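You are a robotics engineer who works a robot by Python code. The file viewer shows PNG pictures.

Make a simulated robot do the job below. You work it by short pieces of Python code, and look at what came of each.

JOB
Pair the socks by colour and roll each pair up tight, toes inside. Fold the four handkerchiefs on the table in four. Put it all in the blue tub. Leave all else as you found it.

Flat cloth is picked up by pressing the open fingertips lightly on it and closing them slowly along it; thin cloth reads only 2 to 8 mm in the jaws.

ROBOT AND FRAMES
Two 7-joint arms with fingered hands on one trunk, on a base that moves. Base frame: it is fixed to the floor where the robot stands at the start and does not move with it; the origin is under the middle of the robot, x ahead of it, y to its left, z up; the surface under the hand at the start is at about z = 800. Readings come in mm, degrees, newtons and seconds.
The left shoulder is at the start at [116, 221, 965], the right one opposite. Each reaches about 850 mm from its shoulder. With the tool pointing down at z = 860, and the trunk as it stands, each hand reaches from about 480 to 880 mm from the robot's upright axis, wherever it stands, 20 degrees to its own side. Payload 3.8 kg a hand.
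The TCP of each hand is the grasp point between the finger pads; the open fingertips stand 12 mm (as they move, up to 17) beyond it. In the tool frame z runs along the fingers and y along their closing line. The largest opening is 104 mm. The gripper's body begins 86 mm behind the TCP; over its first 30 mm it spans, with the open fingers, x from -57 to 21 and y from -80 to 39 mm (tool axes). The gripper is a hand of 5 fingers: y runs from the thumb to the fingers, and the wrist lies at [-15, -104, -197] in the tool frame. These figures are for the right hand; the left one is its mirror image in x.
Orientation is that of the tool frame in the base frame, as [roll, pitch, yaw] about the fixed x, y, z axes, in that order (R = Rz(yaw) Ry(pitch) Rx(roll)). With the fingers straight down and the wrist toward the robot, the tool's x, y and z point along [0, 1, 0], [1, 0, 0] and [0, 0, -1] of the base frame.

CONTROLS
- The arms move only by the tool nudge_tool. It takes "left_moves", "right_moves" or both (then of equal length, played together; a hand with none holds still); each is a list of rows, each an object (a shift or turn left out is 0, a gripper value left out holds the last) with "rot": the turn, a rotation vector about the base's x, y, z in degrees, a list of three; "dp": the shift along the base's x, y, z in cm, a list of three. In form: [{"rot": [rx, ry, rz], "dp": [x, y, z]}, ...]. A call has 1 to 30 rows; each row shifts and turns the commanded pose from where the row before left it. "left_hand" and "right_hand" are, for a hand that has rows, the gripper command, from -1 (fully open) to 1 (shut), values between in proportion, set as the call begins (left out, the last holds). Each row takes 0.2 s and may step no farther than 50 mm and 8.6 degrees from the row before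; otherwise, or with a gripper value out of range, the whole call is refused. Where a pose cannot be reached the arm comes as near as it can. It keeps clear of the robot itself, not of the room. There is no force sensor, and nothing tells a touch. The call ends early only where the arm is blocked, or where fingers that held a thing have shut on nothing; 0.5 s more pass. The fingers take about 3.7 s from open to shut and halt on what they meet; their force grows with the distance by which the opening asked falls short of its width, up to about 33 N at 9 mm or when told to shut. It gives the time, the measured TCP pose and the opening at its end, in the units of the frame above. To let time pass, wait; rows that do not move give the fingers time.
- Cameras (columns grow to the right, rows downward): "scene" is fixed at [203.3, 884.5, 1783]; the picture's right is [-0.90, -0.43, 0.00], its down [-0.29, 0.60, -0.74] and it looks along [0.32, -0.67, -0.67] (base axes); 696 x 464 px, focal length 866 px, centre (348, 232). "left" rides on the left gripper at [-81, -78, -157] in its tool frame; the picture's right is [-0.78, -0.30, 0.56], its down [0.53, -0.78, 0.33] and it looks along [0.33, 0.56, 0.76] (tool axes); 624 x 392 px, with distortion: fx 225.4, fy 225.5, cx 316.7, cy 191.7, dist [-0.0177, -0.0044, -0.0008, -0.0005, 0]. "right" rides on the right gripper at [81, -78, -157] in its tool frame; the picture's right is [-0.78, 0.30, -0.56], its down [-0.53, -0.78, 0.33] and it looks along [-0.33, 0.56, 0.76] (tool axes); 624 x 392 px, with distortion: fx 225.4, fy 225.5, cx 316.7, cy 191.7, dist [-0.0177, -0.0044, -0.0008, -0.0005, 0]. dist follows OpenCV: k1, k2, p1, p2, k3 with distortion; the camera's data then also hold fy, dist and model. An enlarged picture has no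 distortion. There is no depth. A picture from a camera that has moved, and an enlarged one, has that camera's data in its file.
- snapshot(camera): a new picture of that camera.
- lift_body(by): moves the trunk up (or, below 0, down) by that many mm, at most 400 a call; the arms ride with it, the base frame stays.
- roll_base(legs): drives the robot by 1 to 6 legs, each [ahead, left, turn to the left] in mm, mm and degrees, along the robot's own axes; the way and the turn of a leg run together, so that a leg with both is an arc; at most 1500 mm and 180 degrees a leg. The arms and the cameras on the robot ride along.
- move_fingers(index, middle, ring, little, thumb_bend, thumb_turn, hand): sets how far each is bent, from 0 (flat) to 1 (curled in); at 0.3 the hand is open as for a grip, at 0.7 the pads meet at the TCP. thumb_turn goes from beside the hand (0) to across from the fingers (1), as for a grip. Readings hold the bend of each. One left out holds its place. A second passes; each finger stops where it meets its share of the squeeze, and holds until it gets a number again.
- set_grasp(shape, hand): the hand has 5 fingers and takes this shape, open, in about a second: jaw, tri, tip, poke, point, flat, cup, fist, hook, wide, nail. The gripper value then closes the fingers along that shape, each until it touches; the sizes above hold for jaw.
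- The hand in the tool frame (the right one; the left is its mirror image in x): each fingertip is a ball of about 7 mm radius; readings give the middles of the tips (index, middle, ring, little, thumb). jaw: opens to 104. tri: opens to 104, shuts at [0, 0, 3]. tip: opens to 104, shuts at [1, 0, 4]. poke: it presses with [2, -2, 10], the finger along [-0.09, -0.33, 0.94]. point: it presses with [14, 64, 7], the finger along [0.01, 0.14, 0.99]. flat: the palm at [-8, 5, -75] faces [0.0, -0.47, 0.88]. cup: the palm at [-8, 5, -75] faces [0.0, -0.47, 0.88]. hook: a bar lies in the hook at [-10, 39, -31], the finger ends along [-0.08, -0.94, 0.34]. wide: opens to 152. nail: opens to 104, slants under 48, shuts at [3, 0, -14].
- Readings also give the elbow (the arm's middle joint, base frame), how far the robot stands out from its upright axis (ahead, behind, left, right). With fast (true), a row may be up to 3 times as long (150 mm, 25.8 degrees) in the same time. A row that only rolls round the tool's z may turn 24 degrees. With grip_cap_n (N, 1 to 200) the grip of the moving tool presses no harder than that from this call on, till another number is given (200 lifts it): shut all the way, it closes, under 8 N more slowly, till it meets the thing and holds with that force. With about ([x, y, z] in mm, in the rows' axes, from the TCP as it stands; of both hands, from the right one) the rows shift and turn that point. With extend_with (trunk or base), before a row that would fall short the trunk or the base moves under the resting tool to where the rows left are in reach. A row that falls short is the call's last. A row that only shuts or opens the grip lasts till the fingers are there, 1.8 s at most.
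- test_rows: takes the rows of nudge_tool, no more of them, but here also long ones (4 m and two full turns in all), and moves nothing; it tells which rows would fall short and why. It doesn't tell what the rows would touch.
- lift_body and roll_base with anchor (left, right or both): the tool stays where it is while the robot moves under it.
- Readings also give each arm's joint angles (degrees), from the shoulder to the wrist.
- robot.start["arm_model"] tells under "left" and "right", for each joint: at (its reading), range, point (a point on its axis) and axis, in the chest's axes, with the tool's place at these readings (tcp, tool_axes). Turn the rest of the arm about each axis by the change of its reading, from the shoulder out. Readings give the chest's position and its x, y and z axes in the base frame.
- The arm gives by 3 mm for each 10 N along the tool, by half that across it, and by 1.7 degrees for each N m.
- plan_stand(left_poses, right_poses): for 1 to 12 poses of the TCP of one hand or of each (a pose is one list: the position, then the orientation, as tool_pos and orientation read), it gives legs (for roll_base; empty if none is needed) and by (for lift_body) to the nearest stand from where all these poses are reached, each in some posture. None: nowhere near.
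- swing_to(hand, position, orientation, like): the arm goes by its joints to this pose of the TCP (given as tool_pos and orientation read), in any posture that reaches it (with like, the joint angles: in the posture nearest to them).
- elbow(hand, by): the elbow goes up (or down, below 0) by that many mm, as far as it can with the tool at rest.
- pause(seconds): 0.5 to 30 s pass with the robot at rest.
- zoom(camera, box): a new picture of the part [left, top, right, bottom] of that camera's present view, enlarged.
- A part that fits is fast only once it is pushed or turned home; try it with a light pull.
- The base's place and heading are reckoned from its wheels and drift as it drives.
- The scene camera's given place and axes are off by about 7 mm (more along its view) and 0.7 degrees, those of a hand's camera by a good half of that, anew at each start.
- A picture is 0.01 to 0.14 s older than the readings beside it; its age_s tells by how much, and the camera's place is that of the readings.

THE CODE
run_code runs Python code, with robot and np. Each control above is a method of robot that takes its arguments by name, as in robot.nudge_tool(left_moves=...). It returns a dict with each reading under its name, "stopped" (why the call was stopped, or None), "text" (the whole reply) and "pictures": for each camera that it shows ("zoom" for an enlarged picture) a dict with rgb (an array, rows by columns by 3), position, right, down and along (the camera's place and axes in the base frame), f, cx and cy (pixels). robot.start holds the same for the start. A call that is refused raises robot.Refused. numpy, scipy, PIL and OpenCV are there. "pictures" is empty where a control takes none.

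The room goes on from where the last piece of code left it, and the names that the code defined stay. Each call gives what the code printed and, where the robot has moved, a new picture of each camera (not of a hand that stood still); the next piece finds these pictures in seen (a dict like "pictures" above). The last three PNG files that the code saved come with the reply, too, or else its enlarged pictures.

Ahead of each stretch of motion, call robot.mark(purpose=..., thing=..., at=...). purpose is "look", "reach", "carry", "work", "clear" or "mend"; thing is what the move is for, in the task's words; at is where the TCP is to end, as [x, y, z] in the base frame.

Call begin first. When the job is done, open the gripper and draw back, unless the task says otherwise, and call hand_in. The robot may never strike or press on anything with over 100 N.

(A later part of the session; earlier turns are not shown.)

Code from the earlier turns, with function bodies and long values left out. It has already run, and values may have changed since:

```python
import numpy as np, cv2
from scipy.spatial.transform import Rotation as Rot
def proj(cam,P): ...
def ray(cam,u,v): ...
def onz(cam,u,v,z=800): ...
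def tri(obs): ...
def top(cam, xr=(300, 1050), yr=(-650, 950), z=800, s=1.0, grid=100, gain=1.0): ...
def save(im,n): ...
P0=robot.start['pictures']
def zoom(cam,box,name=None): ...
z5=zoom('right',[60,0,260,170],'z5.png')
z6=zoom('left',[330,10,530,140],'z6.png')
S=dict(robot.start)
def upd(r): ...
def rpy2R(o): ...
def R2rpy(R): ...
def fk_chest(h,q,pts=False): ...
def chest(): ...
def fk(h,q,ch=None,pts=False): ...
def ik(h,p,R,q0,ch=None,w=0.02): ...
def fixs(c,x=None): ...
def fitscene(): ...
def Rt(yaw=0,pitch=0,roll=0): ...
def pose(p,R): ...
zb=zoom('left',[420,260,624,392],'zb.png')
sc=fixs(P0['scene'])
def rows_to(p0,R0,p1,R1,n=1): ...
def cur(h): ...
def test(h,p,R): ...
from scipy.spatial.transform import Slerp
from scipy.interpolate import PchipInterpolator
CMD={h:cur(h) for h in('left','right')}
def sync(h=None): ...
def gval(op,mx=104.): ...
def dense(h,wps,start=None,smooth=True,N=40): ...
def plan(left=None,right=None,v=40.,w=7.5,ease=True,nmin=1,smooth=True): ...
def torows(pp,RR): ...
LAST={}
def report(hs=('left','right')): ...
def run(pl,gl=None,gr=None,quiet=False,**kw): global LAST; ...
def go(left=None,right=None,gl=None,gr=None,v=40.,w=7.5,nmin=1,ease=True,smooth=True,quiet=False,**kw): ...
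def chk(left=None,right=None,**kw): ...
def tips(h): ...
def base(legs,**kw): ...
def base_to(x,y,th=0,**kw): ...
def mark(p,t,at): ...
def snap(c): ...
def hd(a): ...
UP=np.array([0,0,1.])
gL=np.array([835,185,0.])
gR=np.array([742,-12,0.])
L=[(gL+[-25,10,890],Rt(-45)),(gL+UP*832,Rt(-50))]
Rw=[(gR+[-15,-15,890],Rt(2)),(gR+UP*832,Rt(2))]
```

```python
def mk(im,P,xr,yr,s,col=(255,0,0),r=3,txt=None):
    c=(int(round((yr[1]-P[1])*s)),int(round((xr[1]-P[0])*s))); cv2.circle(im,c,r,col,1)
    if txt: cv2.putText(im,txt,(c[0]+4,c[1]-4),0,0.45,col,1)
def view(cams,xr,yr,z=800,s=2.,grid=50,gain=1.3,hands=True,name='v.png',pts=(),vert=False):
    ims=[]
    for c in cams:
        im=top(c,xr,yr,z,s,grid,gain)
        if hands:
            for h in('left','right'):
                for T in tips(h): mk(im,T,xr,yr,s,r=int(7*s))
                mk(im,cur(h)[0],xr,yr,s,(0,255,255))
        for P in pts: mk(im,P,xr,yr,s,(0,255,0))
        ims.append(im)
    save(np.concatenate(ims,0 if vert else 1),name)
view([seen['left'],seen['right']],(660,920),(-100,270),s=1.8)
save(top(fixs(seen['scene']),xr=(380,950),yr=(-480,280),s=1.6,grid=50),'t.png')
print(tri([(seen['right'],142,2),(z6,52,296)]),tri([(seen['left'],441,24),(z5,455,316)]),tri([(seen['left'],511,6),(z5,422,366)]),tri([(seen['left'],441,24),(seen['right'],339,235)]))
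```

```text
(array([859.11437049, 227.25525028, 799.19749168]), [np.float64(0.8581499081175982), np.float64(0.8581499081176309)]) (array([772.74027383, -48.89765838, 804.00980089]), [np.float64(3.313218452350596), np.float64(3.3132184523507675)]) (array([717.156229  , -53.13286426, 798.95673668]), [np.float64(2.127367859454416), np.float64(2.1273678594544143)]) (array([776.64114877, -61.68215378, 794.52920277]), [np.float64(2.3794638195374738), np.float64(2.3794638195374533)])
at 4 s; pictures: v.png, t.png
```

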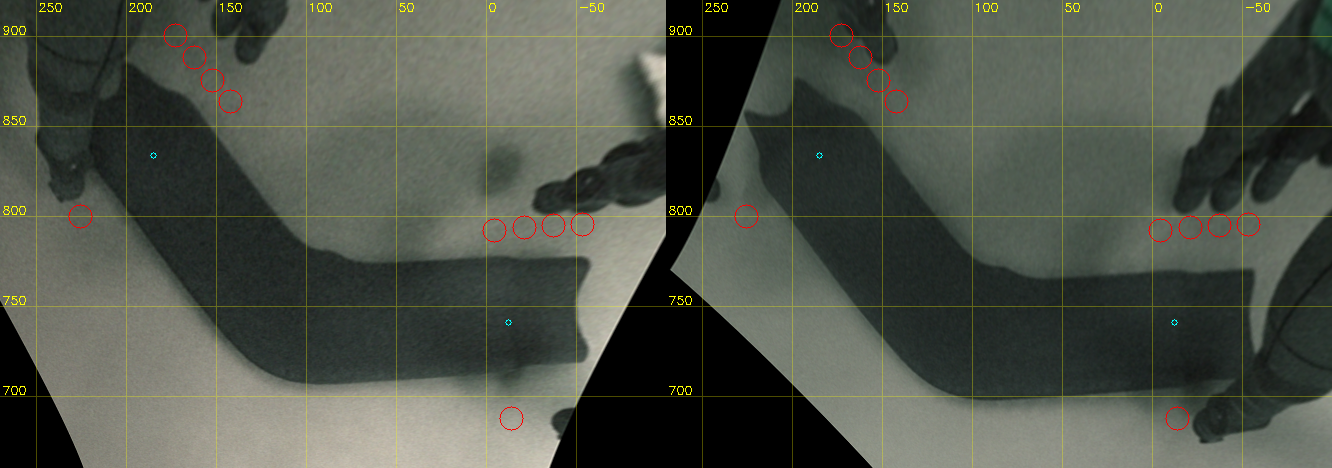

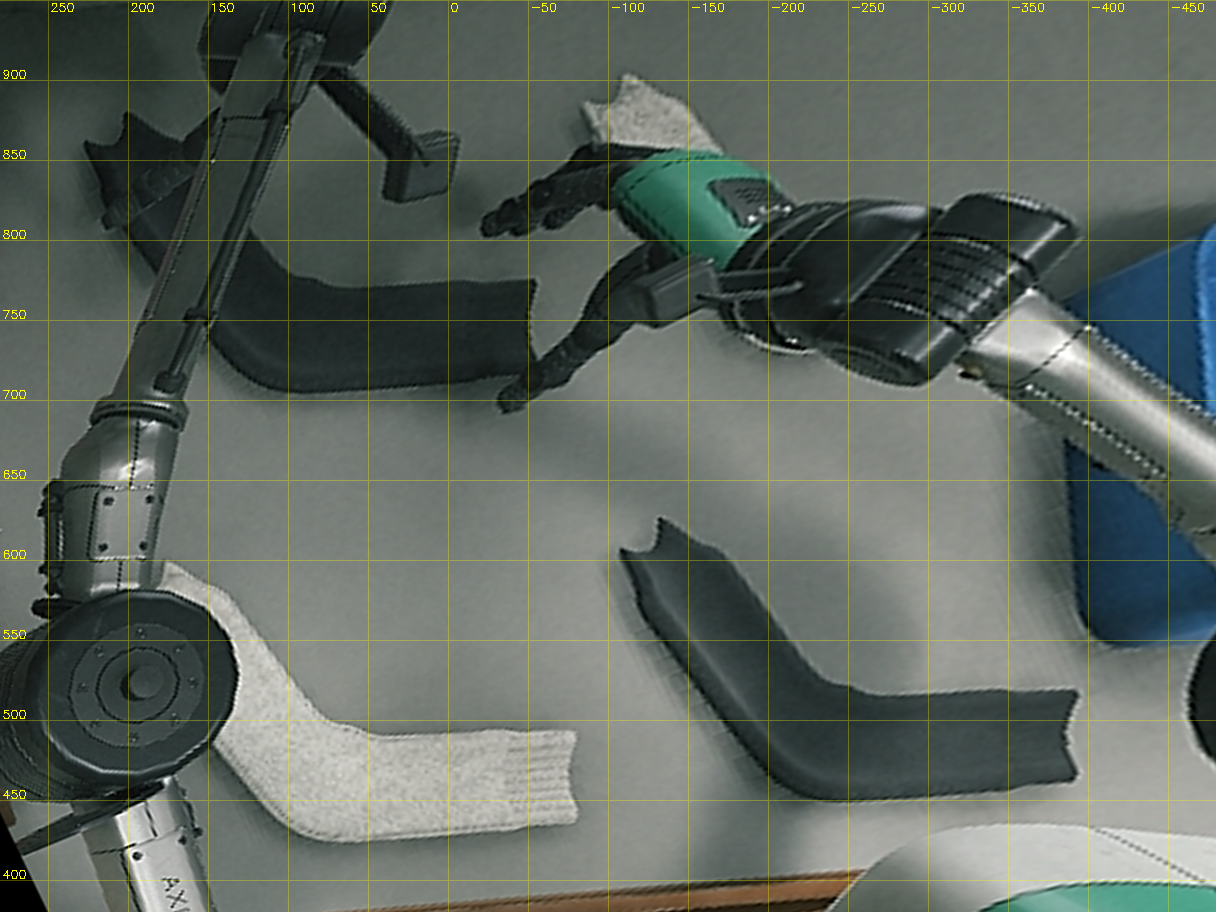

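```python
mark('reach','far black sock',gL+UP*805)
def st(hs=('left','right')):
    for h in hs:
        p,R=cur(h); print(h,'cmd z',round(CMD[h][0][2],1),'err',np.round(p-CMD[h][0],1),'rot',np.round(np.degrees(Rot.from_matrix(R@CMD[h][1].T).as_rotvec()),1),'tipz',np.round(tips(h)[:,2],1),'open',S[h+'_opening'],S[h+'_bend'])
go([(gL+UP*808,None)],[(gR+UP*808,None)],v=12,quiet=True); st()
zl=zr=808
for i in range(4):
    el=cur('left')[0][2]-zl; er=cur('right')[0][2]-zr
    if el>1.3 and er>1.3: break
    if el<=1.3: zl-=3
    if er<=1.3: zr-=3
    go([(gL+UP*zl,None)],[(gR+UP*zr,None)],quiet=True); st()
```

```text
left cmd z 808.0 err [-0.6 -0.7  0.5] rot [-0.3 -0.1  0.1] tipz [804.8 804.5 809.3 824.7 805.6] open 90.8 [0.36, 0.36, 0.35, 0.36, 0.34, 0.98]
right cmd z 808.0 err [-0.6 -0.3  0.5] rot [-0.3 -0.   0. ] tipz [804.5 805.6 808.5 825.6 806.1] open 90.5 [0.35, 0.35, 0.35, 0.36, 0.35, 0.98]
left cmd z 805.0 err [-0.6 -0.7  2.6] rot [-0.4 -0.3  0.2] tipz [804.1 803.7 808.7 824.1 804.5] open 90.6 [0.36, 0.36, 0.35, 0.36, 0.34, 0.98]
right cmd z 805.0 err [-0.5  0.   2.2] rot [ 0.1 -0.4 -0. ] tipz [803.6 804.5 807.4 824.4 804.4] open 90.2 [0.35, 0.36, 0.35, 0.36, 0.35, 0.98]
at 6 s; pictures: scene, right, left
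```

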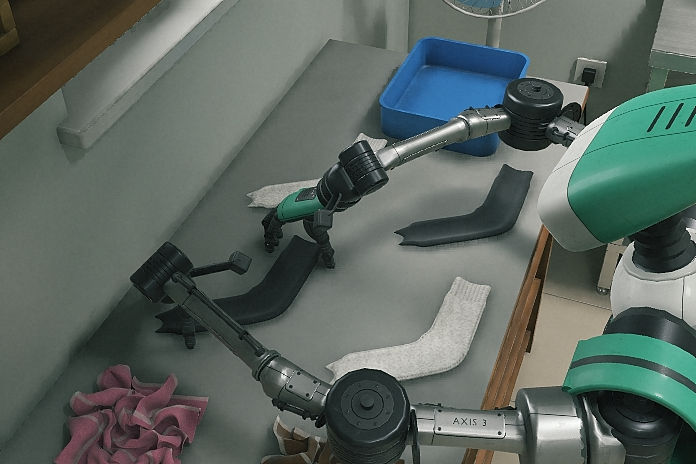

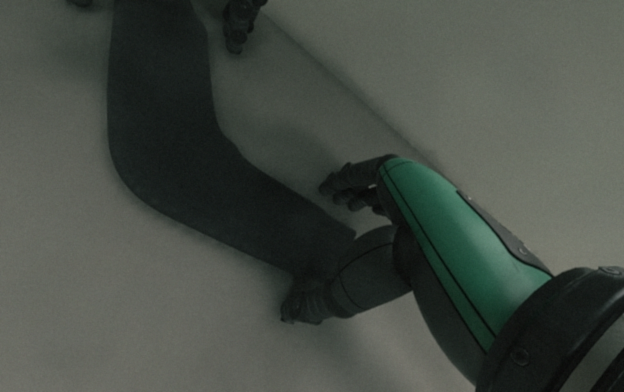

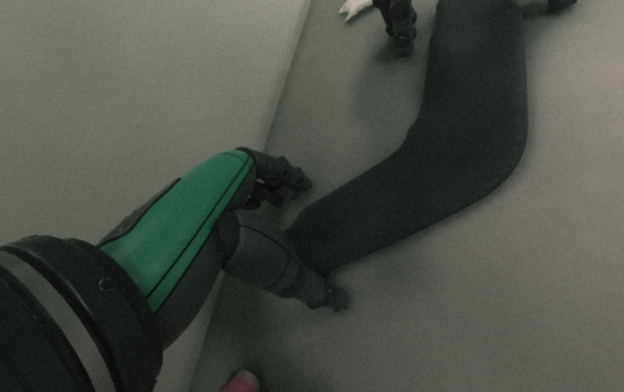

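```python
ZT=797.
go([(gL+UP*807.5,None)],[(gR+UP*807.5,None)],gl=1,gr=1,nmin=12,quiet=True,grip_cap_n=15); st(); print(S['time_s'])
print(S['left_fingertips'],S['right_fingertips'])
```

```text
left cmd z 807.5 err [-1.9  0.8  2.3] rot [-0.2 -0.1  0.2] tipz [805.9 805.9 808.9 821.4 804.8] open 0.0 [0.71, 0.72, 0.72, 0.53, 0.7, 1.0]
right cmd z 807.5 err [-1.7  0.9  1.9] rot [0.2 0.  0.1] tipz [804.8 804.8 807.8 821.4 804.8] open 0.0 [0.7, 0.71, 0.72, 0.72, 0.7, 1.0]
13.3
[[-8.2, 0.9, 3.9], [10.9, 0.0, 3.9], [27.1, -1.2, 0.9], [43.5, 32.1, -11.5], [-0.3, -12.9, 5.0]] [[5.2, 4.1, 4.6], [-12.3, 2.4, 4.6], [-27.3, 0.6, 1.5], [-43.2, 0.4, -12.2], [-2.3, -9.8, 4.6]]
at 13 s; pictures: scene, right, left
```

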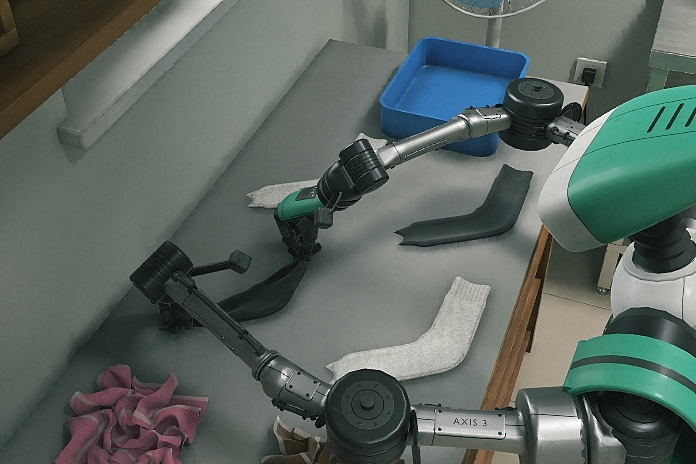

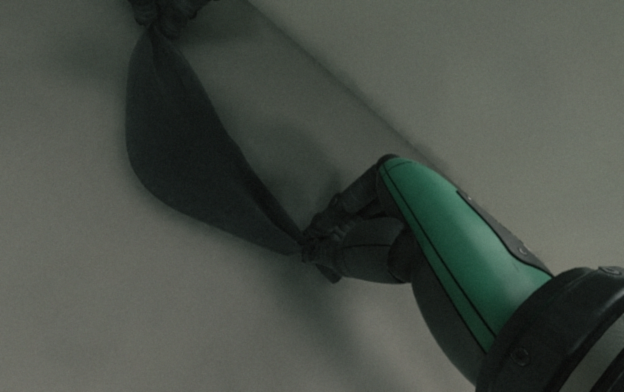

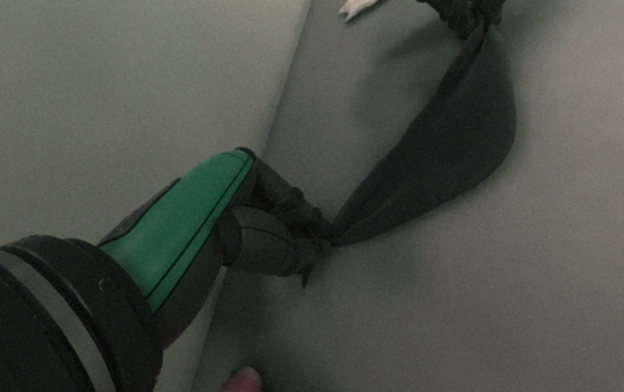

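```python
mark('carry','far black sock',gL+UP*880)
go([(gL+[-8,-8,880],None)],[(gR+[-8,-8,880],None)],v=20,quiet=True); st()
zz=zoom('scene',[140,190,350,330],'za.png')
```

```text
left cmd z 880.0 err [-0.2 -0.1 -0.3] rot [-0.4 -0.   0.2] tipz [876.6 875.3 878.7 891.3 875.8] open 0.0 [0.7, 0.72, 0.72, 0.57, 0.7, 1.0]
right cmd z 880.0 err [-0.6  0.3  0. ] rot [0.2 0.  0. ] tipz [875.4 875.4 878.4 892.  875.4] open 0.0 [0.7, 0.71, 0.72, 0.72, 0.7, 1.0]
at 15 s; pictures: scene, right, left, za.png
```

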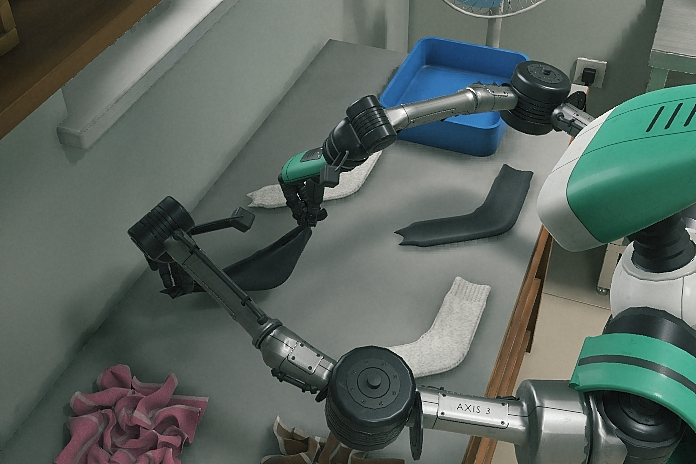

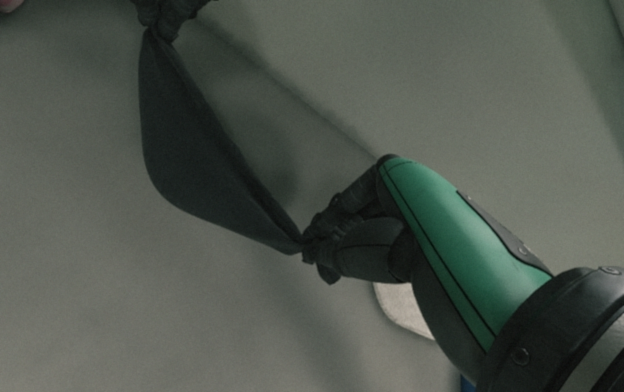

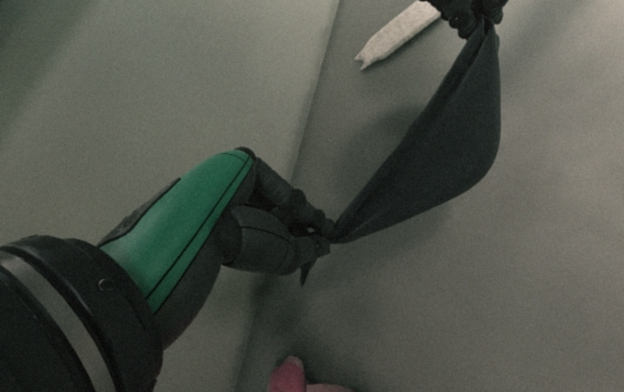

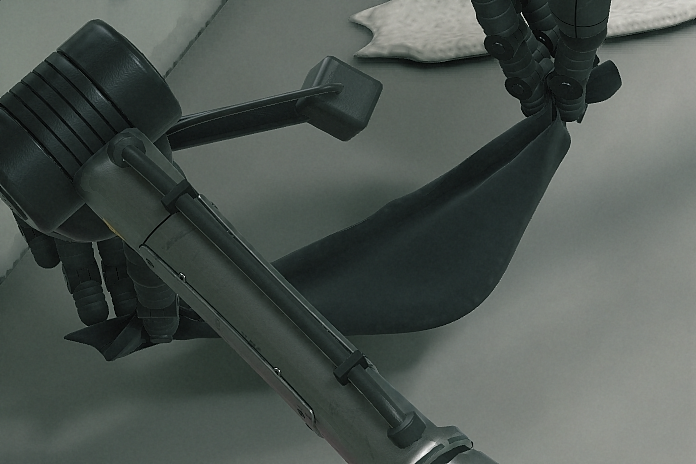

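```python
print(tri([(seen['left'],497,168),(seen['right'],152,190),(fixs(seen['scene']),285,281)]))
sh=np.array([-256,-335,0.])
tL=gL+sh; tR=gR+sh
off=np.array([-42,20,0.])
L=[(gL+sh*0.5+off*0.5+UP*905,None),(tL+off+UP*892,None)]; Rw=[(gR+sh*0.5+off*0.5+UP*905,None),(tR+off+UP*892,None)]
mark('carry','far black sock',tL+off+UP*892)
if chk(L,Rw): go(L,Rw,v=35)
```

```text
(array([707.86964305,  98.19245468, 853.03030701]), [np.float64(4.7002692693009145), np.float64(3.297871219398374), np.float64(3.3723890920599295)])
12 rows: right hand would fall short: row 10, 11, 12 (row 10: joint 4 at its end (1 is at the shoulder); short by 10.0 mm and 0.0 degrees; the last pose is in reach with the trunk moved by -50.0 mm; with extend_with the robot looks for a place from which the rows are in reach)
left fingertips at the last pose, as now bent (base frame): [[528.0, -137.0, 890.0], [544.0, -122.0, 889.0], [556.0, -112.0, 892.0], [586.0, -124.0, 905.0], [528.0, -123.0, 889.0]]
right fingertips at the last pose, as now bent (base frame): [[447.0, -322.0, 889.0], [446.0, -339.0, 888.0], [444.0, -354.0, 892.0], [446.0, -370.0, 905.0], [434.0, -329.0, 888.0]]
at 15 s; pictures: scene
```

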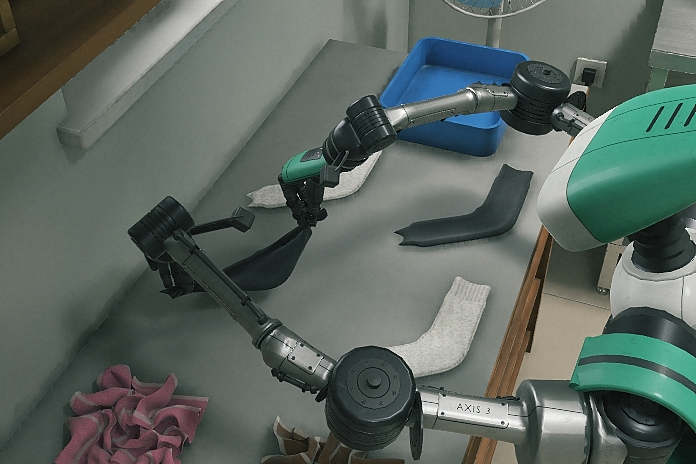

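```python
mark('carry','far black sock',tL+UP*862)
base_to(20,-110,0)
off=np.array([-8,4,0.])
pl0,pr0=CMD['left'][0],CMD['right'][0]
L=[((pl0+tL+off)*[.5,.5,0]+UP*885,Rt(-50)),(tL+off+UP*862,Rt(-50))]; Rw=[((pr0+tR+off)*[.5,.5,0]+UP*885,Rt(2)),(tR+off+UP*862,Rt(2))]
if chk(L,Rw): go(L,Rw,v=35)
```

```text
base [20.3, -112.6, -0.1] None
9 rows: every row is in reach
left fingertips at the last pose, as now bent (base frame): [[562.0, -153.0, 860.0], [578.0, -138.0, 859.0], [590.0, -128.0, 862.0], [617.0, -135.0, 875.0], [562.0, -138.0, 859.0]]
right fingertips at the last pose, as now bent (base frame): [[481.0, -338.0, 859.0], [480.0, -355.0, 858.0], [479.0, -370.0, 862.0], [480.0, -386.0, 875.0], [468.0, -346.0, 858.0]]
left: tcp [ 569.8 -146.3  862. ] err [-1.2 -0.3  0. ] rot [-0.1 -0.2 -0.2] open 0.0 elbow [ 393.  246. 1009.] q [121  34 -84 106  85 -64  26]
right: tcp [ 477.9 -343.4  862.2] err [-0.1 -0.4  0.2] rot [ 0.  -0.1  0.1] open 0.0 elbow [ 188. -622.  978.] q [ 115   85  -71  143 -103   82 -124]
at 19 s; pictures: scene, right, left
```

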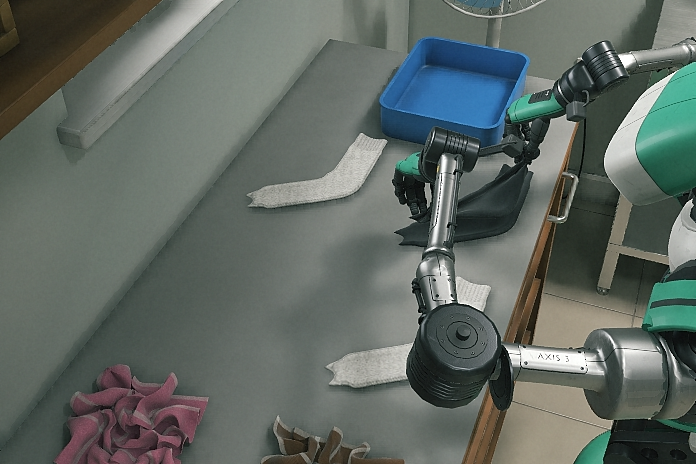

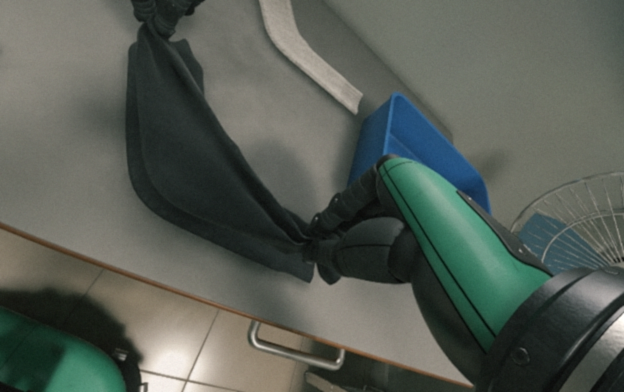

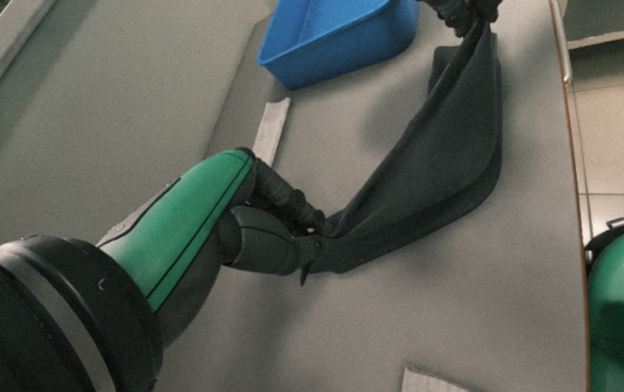

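```python
view([seen['left'],seen['right']],(420,660),(-420,-70),s=1.9,pts=[tL,tR],gain=1.6)
```

```text
at 19 s; pictures: v.png
```

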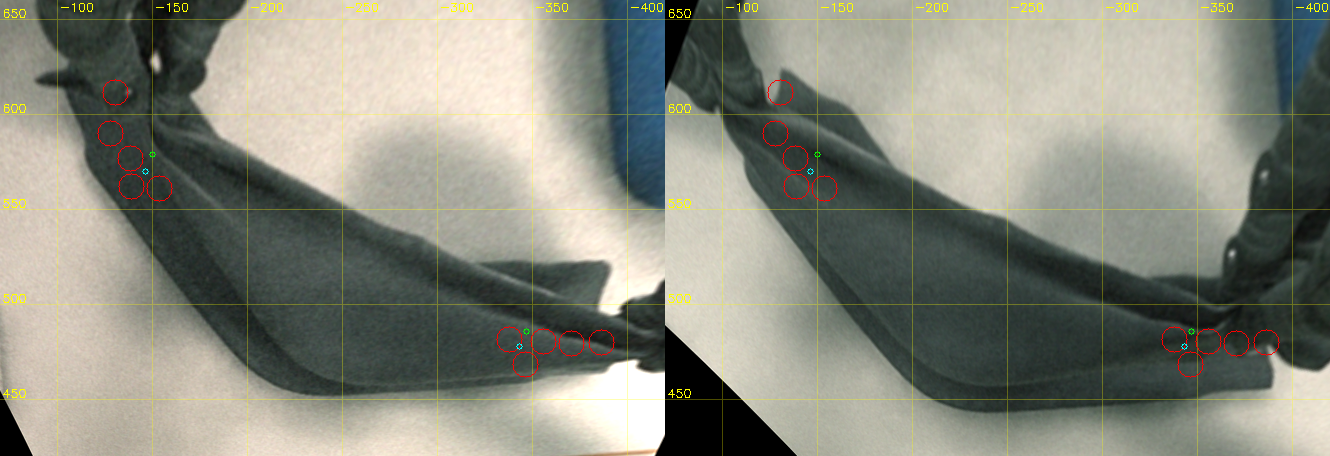

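```python
tL=tL+[2,-1,0]; tR=tR+[0,-1,0]
mark('carry','far black sock',tL+UP*823)
go([(tL+UP*823,None)],[(tR+UP*823,None)],v=15)
mark('clear','black pair',tL+UP*900)
go([(tL+UP*824,None)],[(tR+UP*824,None)],gl=gval(72),gr=gval(72),nmin=1)
print(S['time_s'])
go([(tL+UP*900,None)],[(tR+[5,5,905],None)],v=30)
```

```text
left: tcp [ 580.4 -152.   823.6] err [-0.6 -1.   0.6] rot [-0.1 -0.1 -0.2] open 0.0 elbow [398. 241. 990.] q [117  32 -87 104  81 -61  26]
right: tcp [ 485.6 -348.   823.3] err [-0.4  0.   0.3] rot [-0.1 -0.   0.1] open 0.0 elbow [ 181. -623.  971.] q [ 110   87  -75  143 -110   77 -123]
left: tcp [ 581.  -151.1  824.2] err [ 0.  -0.1  0.2] rot [-0.1 -0.1 -0.2] open 62.9 elbow [398. 241. 990.] q [117  32 -86 104  81 -61  25]
right: tcp [ 485.8 -348.1  824.6] err [-0.2 -0.1  0.6] rot [-0.1 -0.   0. ] open 47.2 elbow [ 182. -623.  971.] q [ 110   87  -75  143 -110   77 -124]
21.4
left: tcp [ 580.9 -151.5  900.4] err [-0.1 -0.5  0.4] rot [-0.2 -0.1 -0.3] open 71.5 elbow [ 397.  233. 1021.] q [123  31 -81 100  89 -68  23]
right: tcp [ 490.5 -343.1  905.7] err [-0.5 -0.1  0.7] rot [ 0. -0.  0.] open 70.3 elbow [ 214. -615.  984.] q [ 117   80  -66  136  -98   88 -126]
at 23 s; pictures: scene, right, left
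```

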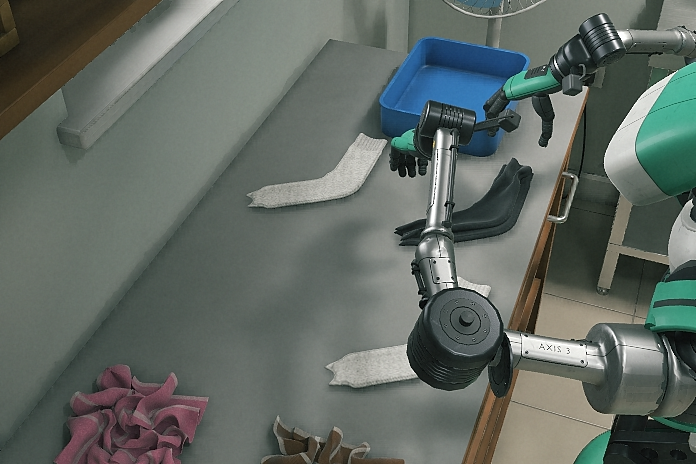

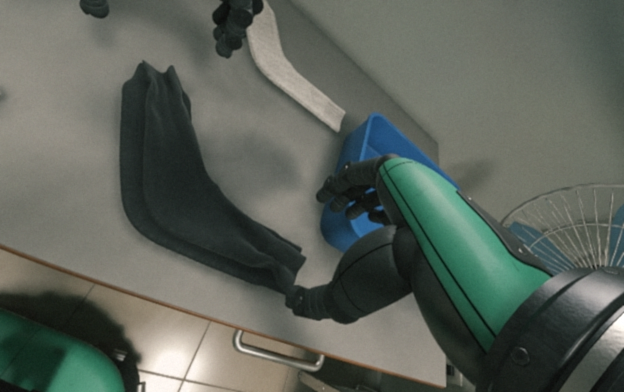

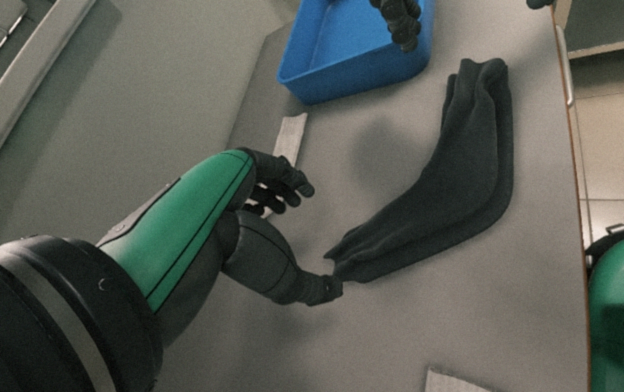

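```python
def bright(im,g=1.8): return np.clip(im.astype(float)*g,0,255).astype(np.uint8)
za=zoom('scene',[385,150,545,257]); save(bright(za['rgb'],1.7),'za.png')
zb=zoom('left',[310,40,540,300]); save(bright(zb['rgb'],1.7),'zb.png')
view([seen['left'],seen['right']],(420,660),(-420,-70),s=1.9,z=810,gain=1.6,hands=False)
```

```text
at 23 s; pictures: za.png, zb.png, v.png
```

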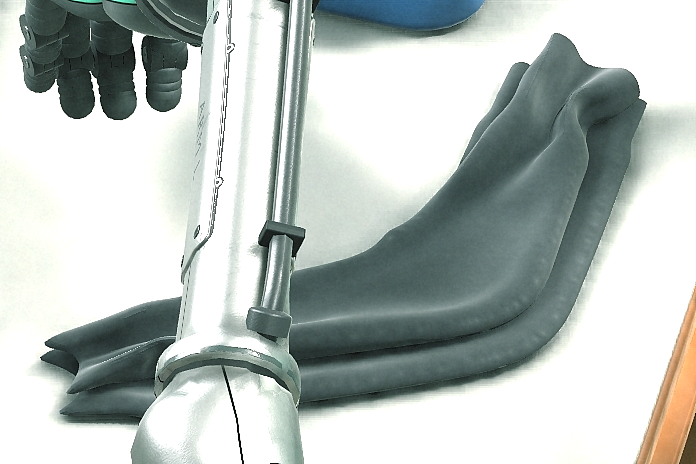

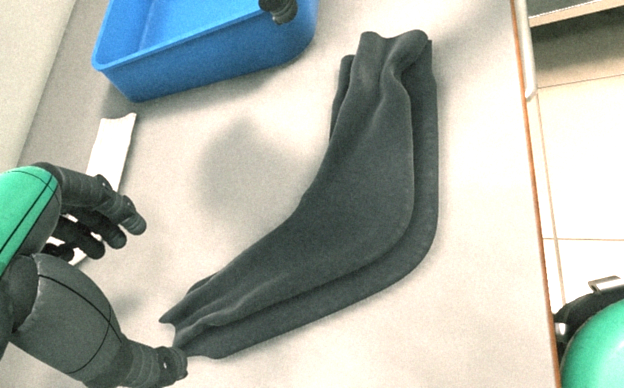

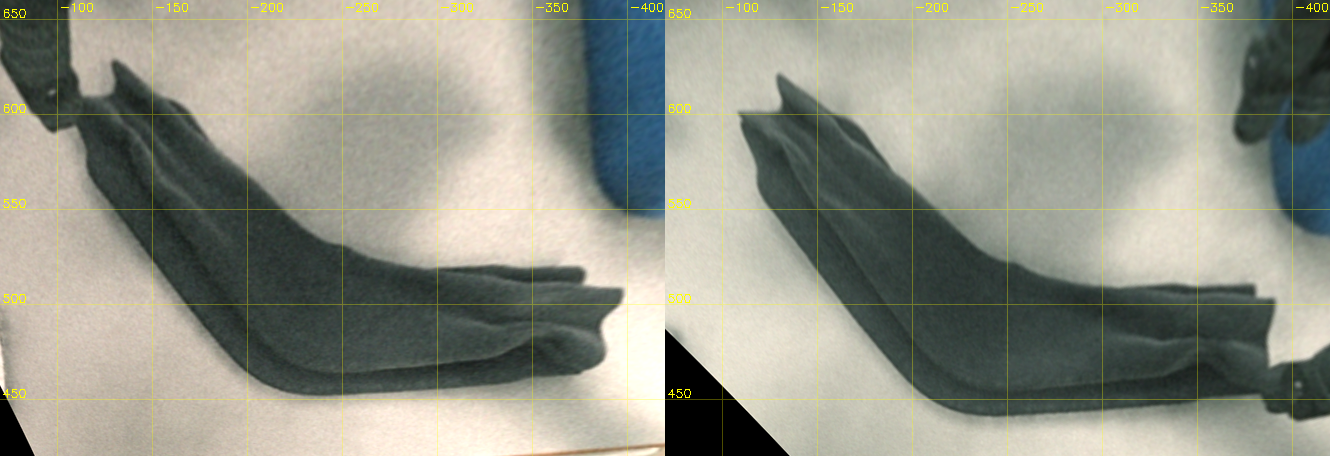

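```python
gL=np.array([859,-127,0.]); gR=np.array([769,-319,0.])
mark('reach','far white sock',gL+UP*835)
db=np.array([72,-122,0.])
L=[(gL-db+UP*885,Rt(-50))]; Rw=[(gR-db+UP*905,Rt(2))]
if chk(L,Rw): go(L,Rw,gl=gval(88),gr=gval(88))
base_to(92,-235,0)
L=[(gL+UP*845,Rt(-50))]; Rw=[(gR+UP*850,Rt(2))]
if chk(L,Rw): go(L,Rw,v=25)
```

```text
8 rows: every row is in reach
left fingertips at the last pose, as now bent (base frame): [[809.0, -42.0, 882.0], [822.0, -31.0, 882.0], [835.0, -20.0, 885.0], [848.0, -12.0, 899.0], [758.0, 29.0, 883.0]]
right fingertips at the last pose, as now bent (base frame): [[739.0, -190.0, 902.0], [740.0, -207.0, 902.0], [741.0, -223.0, 905.0], [743.0, -238.0, 919.0], [652.0, -199.0, 903.0]]
left: tcp [786.   -4.7 885.6] err [-1.   0.3  0.6] rot [ 0.  -0.4 -0.2] open 89.8 elbow [ 421.  170. 1004.] q [118  18 -75  39  99 -72 -30]
right: tcp [ 696.5 -197.   904.7] err [-0.5  0.  -0.3] rot [-0.2 -0.1  0. ] open 86.4 elbow [ 396. -463. 1008.] q [ 120   32  -78   87 -114   84 -128]
base [97.8, -235.2, -0.4] None
2 rows: every row is in reach
left fingertips at the last pose, as now bent (base frame): [[887.0, -170.0, 840.0], [900.0, -160.0, 841.0], [913.0, -149.0, 844.0], [925.0, -139.0, 861.0], [825.0, -88.0, 842.0]]
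right fingertips at the last pose, as now bent (base frame): [[820.0, -311.0, 846.0], [820.0, -328.0, 846.0], [821.0, -344.0, 849.0], [819.0, -359.0, 865.0], [717.0, -321.0, 847.0]]
left: tcp [ 858.5 -126.9  845. ] err [-0.5  0.1  0. ] rot [-0.1  0.2 -0.3] open 89.8 elbow [495.  61. 981.] q [114  20 -75  44  97 -69 -29]
right: tcp [ 769.  -319.   849.9] err [ 0.   0.  -0.1] rot [-0.   0.  -0.1] open 86.4 elbow [ 469. -594.  984.] q [ 115   34  -81   91 -118   80 -124]
at 29 s; pictures: scene, right, left
```

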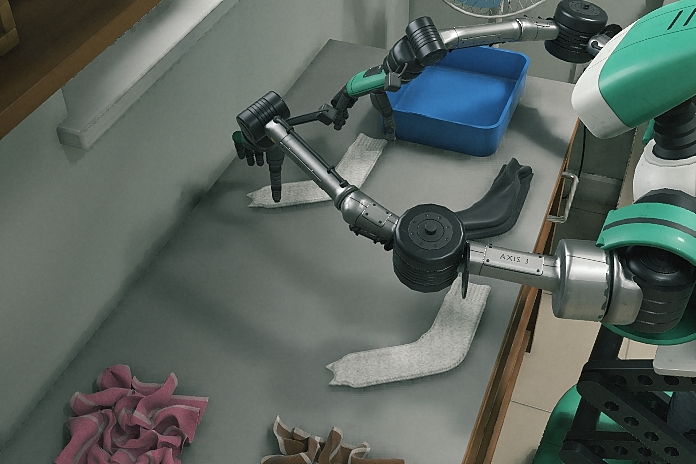

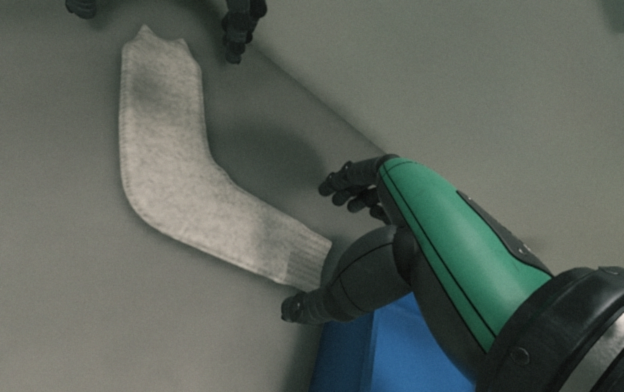

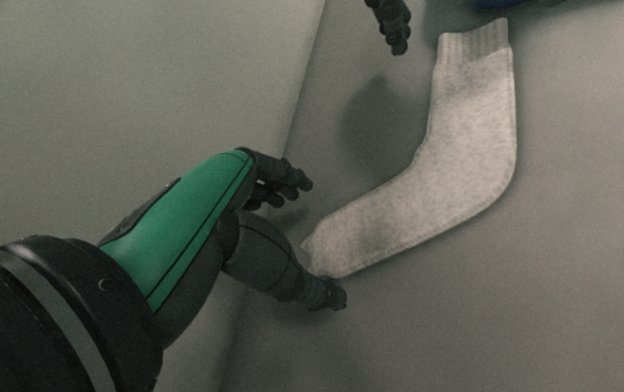

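```python
view([seen['left'],seen['right']],(680,940),(-430,-60),s=1.8)
```

```text
at 29 s; pictures: v.png
```

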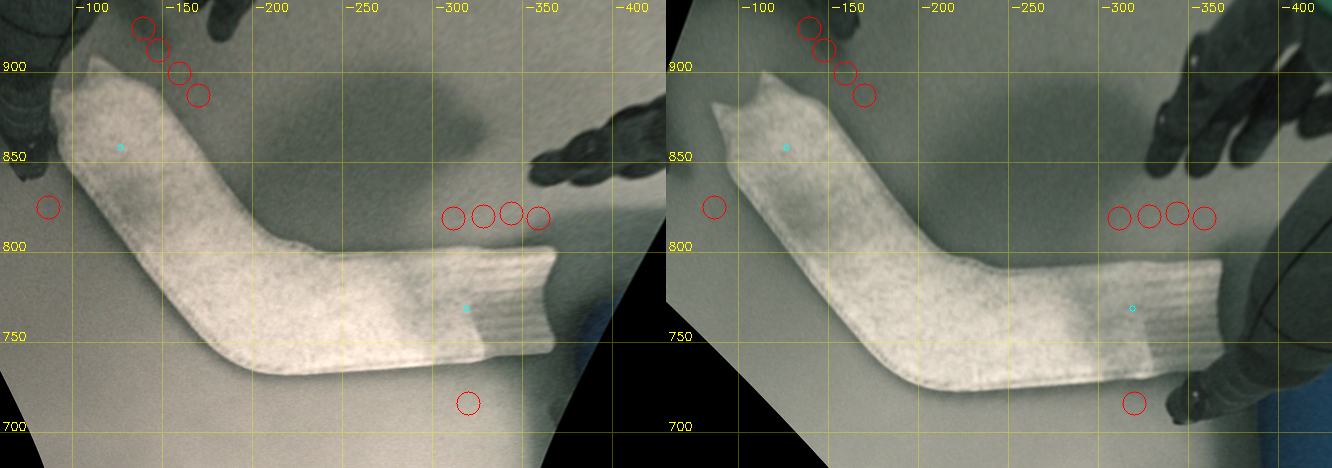

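```python
gL=np.array([860,-126,0.]); gR=np.array([766,-320,0.])
mark('reach','far white sock',gL+UP*808)
go([(gL+UP*808,None)],[(gR+UP*808,None)],v=16,quiet=True); st()
go([(gL+UP*808,None)],[(gR+UP*808,None)],gl=gval(13),gr=gval(13),nmin=2,quiet=True); st(); print(S['time_s'])
mark('carry','far white sock',gL+UP*870)
go([(gL+[-8,4,865],None)],[(gR+[-8,4,865],None)],v=20,quiet=True); st()
```

```text
left cmd z 808.0 err [-0.1 -0.1  0.5] rot [-0.1  0.1  0.2] tipz [803.1 804.8 807.6 824.  804.6] open 90.0 [0.36, 0.36, 0.37, 0.36, 0.36, 0.98]
right cmd z 808.0 err [ 0.  -0.1  0.5] rot [-0.1 -0.   0. ] tipz [804.  803.9 807.6 823.3 805.5] open 86.4 [0.36, 0.37, 0.36, 0.38, 0.37, 0.98]
left cmd z 808.0 err [-0.1 -0.5  0.3] rot [0.  0.1 0.2] tipz [805.1 804.8 808.3 820.4 806.8] open 8.8 [0.7, 0.7, 0.71, 0.71, 0.66, 1.0]
right cmd z 808.0 err [ 0.4 -0.3  1.3] rot [ 0.  -0.1 -0.1] tipz [805.5 807.2 809.3 821.1 808. ] open 8.2 [0.7, 0.7, 0.71, 0.71, 0.66, 1.0]
32.8
left cmd z 865.0 err [-0.1 -0.2 -0.2] rot [0.  0.1 0.2] tipz [861.  860.8 863.8 877.4 862.1] open 3.8 [0.7, 0.7, 0.71, 0.71, 0.67, 1.0]
right cmd z 865.0 err [-0.3  0.3  1.3] rot [ 0.  -0.  -0.1] tipz [861.7 862.3 865.7 878.4 863.2] open 4.0 [0.7, 0.7, 0.71, 0.72, 0.66, 1.0]
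at 34 s; pictures: scene, right, left
```

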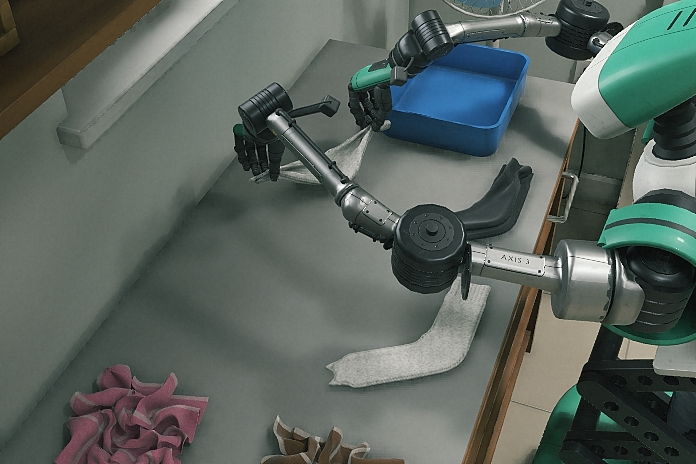

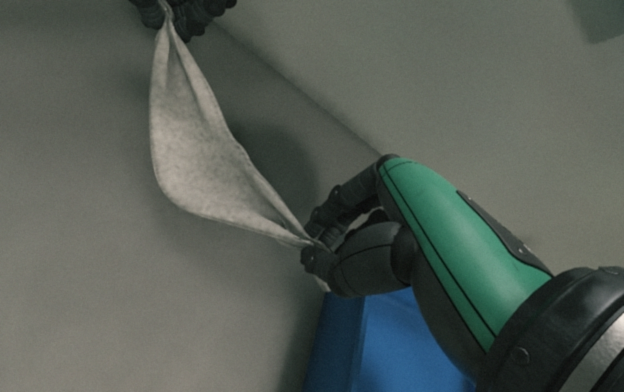

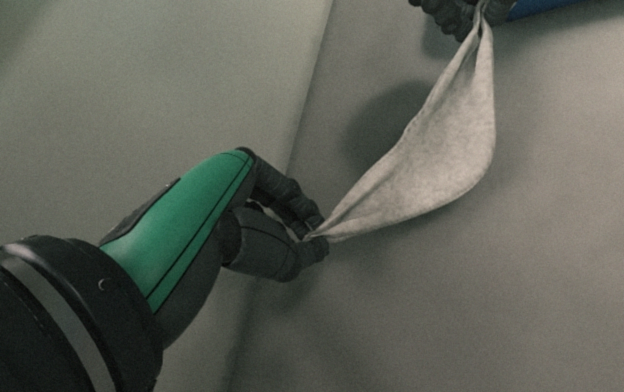

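```python
tL=gL+[-304,288,0]; tR=gR+[-307,289,0]
mark('carry','far white sock',tL+UP*862)
db=np.array([-80-97.8,235.2,0.]); off=np.array([-6,3,0.])
L=[(tL+off-db+UP*900,Rt(-50))]; Rw=[(tR+off-db+UP*900,Rt(2))]
L=[(gL+[-25,10,895],None)]+L; Rw=[(gR+[-25,10,895],None)]+Rw
if chk(L,Rw): go(L,Rw,v=35)
base_to(-80,0,0)
L=[(tL+off+UP*862,Rt(-50))]; Rw=[(tR+off+UP*862,Rt(2))]
if chk(L,Rw): go(L,Rw,v=20)
```

```text
5 rows: every row is in reach
left fingertips at the last pose, as now bent (base frame): [[728.0, -80.0, 896.0], [740.0, -68.0, 896.0], [750.0, -54.0, 899.0], [763.0, -45.0, 912.0], [720.0, -62.0, 897.0]]
right fingertips at the last pose, as now bent (base frame): [[636.0, -257.0, 897.0], [637.0, -274.0, 897.0], [633.0, -290.0, 900.0], [635.0, -305.0, 913.0], [618.0, -264.0, 898.0]]
left: tcp [726.9 -70.4 899.5] err [-0.9 -0.2 -0.5] rot [-0.2  0.2  0.2] open 0.0 elbow [416. 196. 986.] q [116  51 -73  90  99 -73 -10]
right: tcp [ 630.6 -263.6  901.3] err [-0.2 -0.4  1.3] rot [ 0.1 -0.1 -0.2] open 4.0 elbow [ 465. -595. 1013.] q [ 121   34  -76  115 -112   96 -104]
base [-92.4, -1.1, 1.0] None
1 rows: every row is in reach
left fingertips at the last pose, as now bent (base frame): [[548.0, 158.0, 858.0], [560.0, 170.0, 858.0], [571.0, 184.0, 862.0], [584.0, 192.0, 874.0], [542.0, 175.0, 859.0]]
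right fingertips at the last pose, as now bent (base frame): [[458.0, -21.0, 858.0], [458.0, -38.0, 858.0], [454.0, -54.0, 861.0], [456.0, -69.0, 874.0], [439.0, -28.0, 859.0]]
left: tcp [549.3 165.9 862.5] err [-0.7  0.9  0.5] rot [-0.  -0.1  0.1] open 0.0 elbow [228. 430. 972.] q [112  50 -74  89  97 -69 -12]
right: tcp [452.5 -27.7 862.8] err [-0.5  0.3  0.8] rot [-0.   0.1  0.1] open 4.0 elbow [ 281. -362.  995.] q [ 118   35  -79  116 -116   93 -103]
at 40 s; pictures: scene, right, left
```

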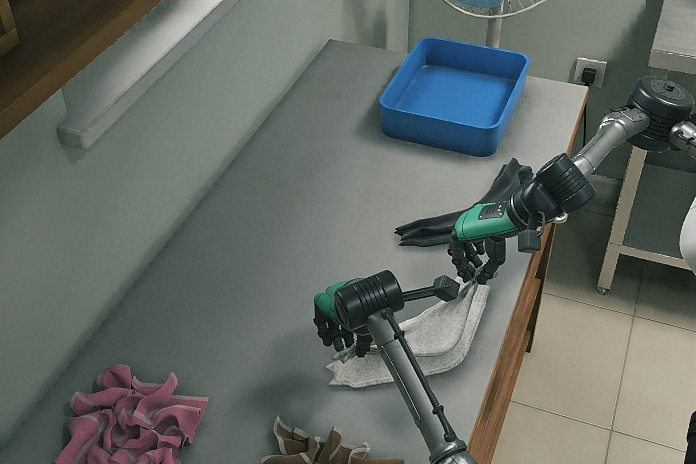

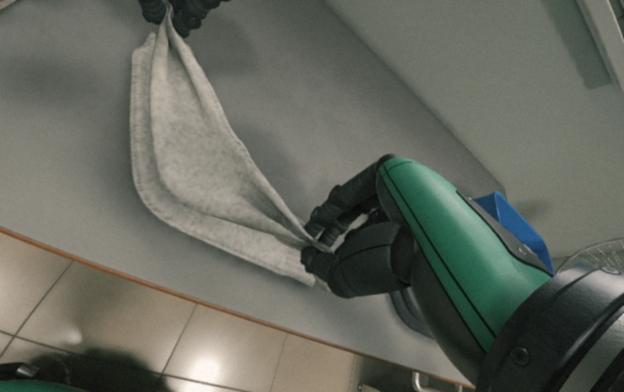

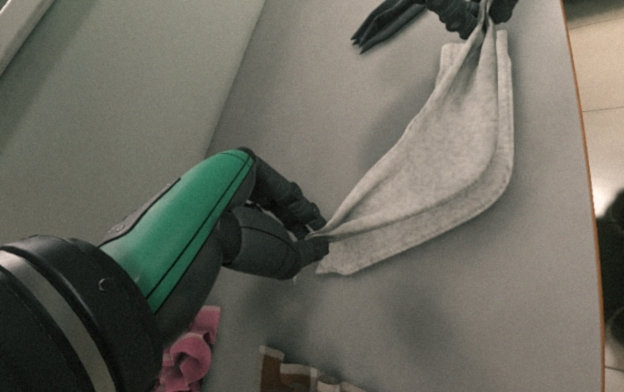

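```python
view([seen['left'],seen['right']],(400,640),(-110,240),s=1.9,pts=[tL,tR],gain=1.1)
```

```text
at 40 s; pictures: v.png
```

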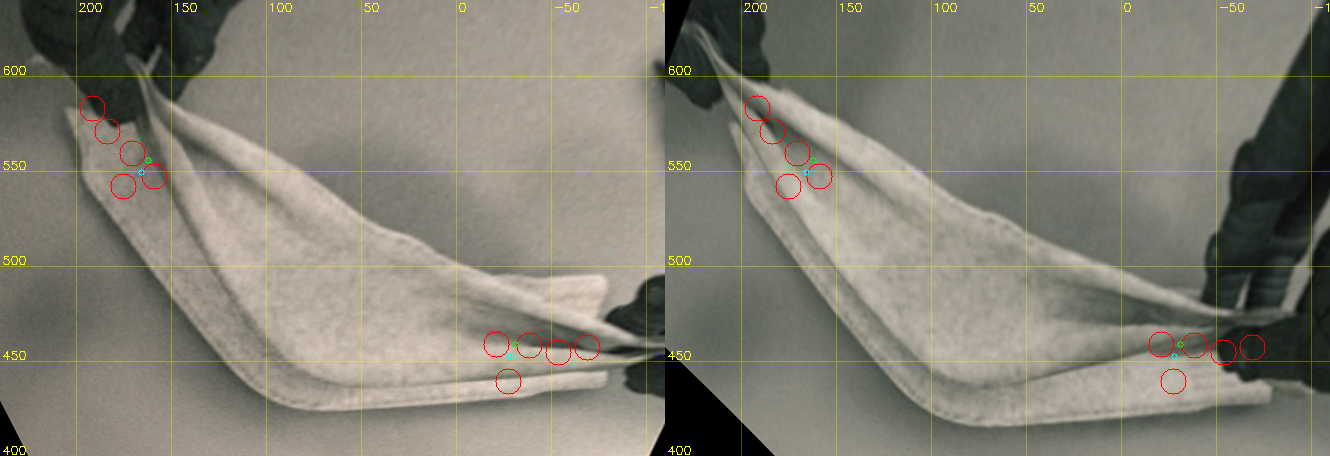

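```python
tL=tL+[0,1,0]; tR=tR+[-1,1,0]
mark('carry','far white sock',tL+UP*822)
go([(tL+UP*822,None)],[(tR+UP*822,None)],v=15,quiet=True)
mark('clear','white pair',tL+[-30,90,920])
go([(tL+UP*823,None)],[(tR+UP*823,None)],gl=gval(62),gr=gval(62),nmin=1)
go([(tL+UP*870,None),(tL+[-40,60,915],None)],[(tR+UP*870,None),(tR+[60,40,900],Rt(25))],v=30)
```

```text
left: tcp [555.7 163.9 822.7] err [-0.3  0.9 -0.3] rot [ 0.1 -0.2  0.1] open 48.0 elbow [228. 429. 956.] q [108  50 -75  89  94 -65 -13]
right: tcp [457.5 -29.1 823.1] err [-0.5  0.9  0.1] rot [-0.   0.1  0.1] open 42.1 elbow [ 280. -366.  978.] q [ 114   36  -82  117 -121   90 -102]
left: tcp [515.7 223.7 915.1] err [-0.3  0.7  0.1] rot [-0.1 -0.2  0.1] open 63.1 elbow [193. 459. 984.] q [114  58 -69  93 102 -77 -15]
right: tcp [517.3  10.9 899.8] err [-0.7  0.9 -0.2] rot [-0.2  0.2  0.1] open 62.2 elbow [ 295. -331. 1001.] q [ 118   29  -75   96 -108   80 -137]
at 44 s; pictures: scene, right, left
```

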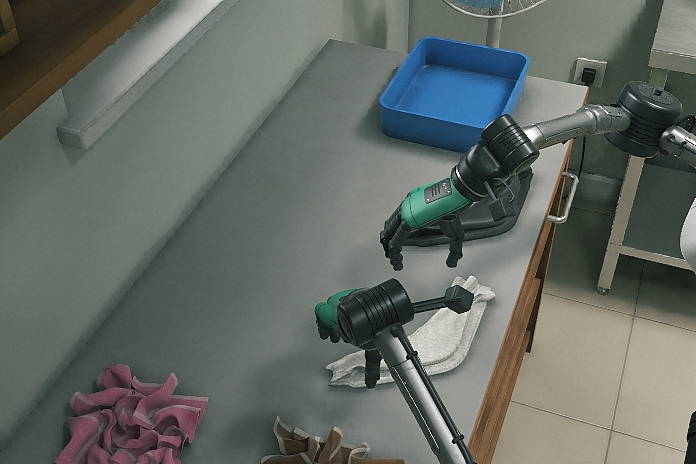

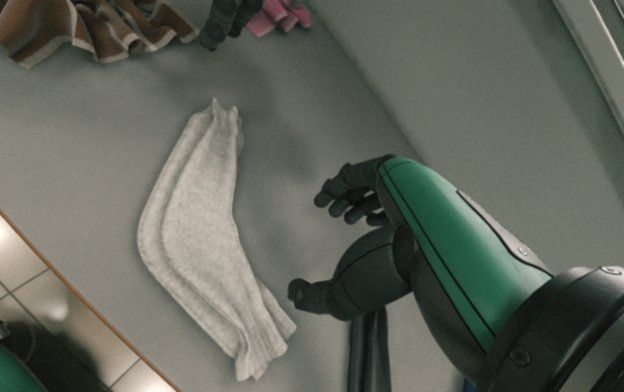

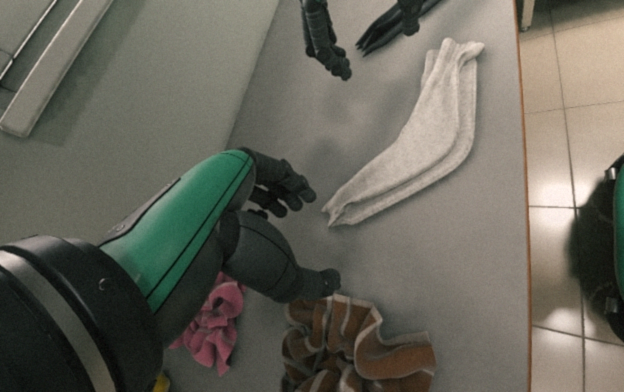

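```python
za=zoom('left',[300,140,420,250],'za.png')
zb=zoom('right',[150,80,290,190],'zb.png')
view([seen['left'],seen['right']],(400,640),(-110,240),s=1.9,z=808,gain=1.1,hands=False)
```

```text
at 44 s; pictures: za.png, zb.png, v.png
```

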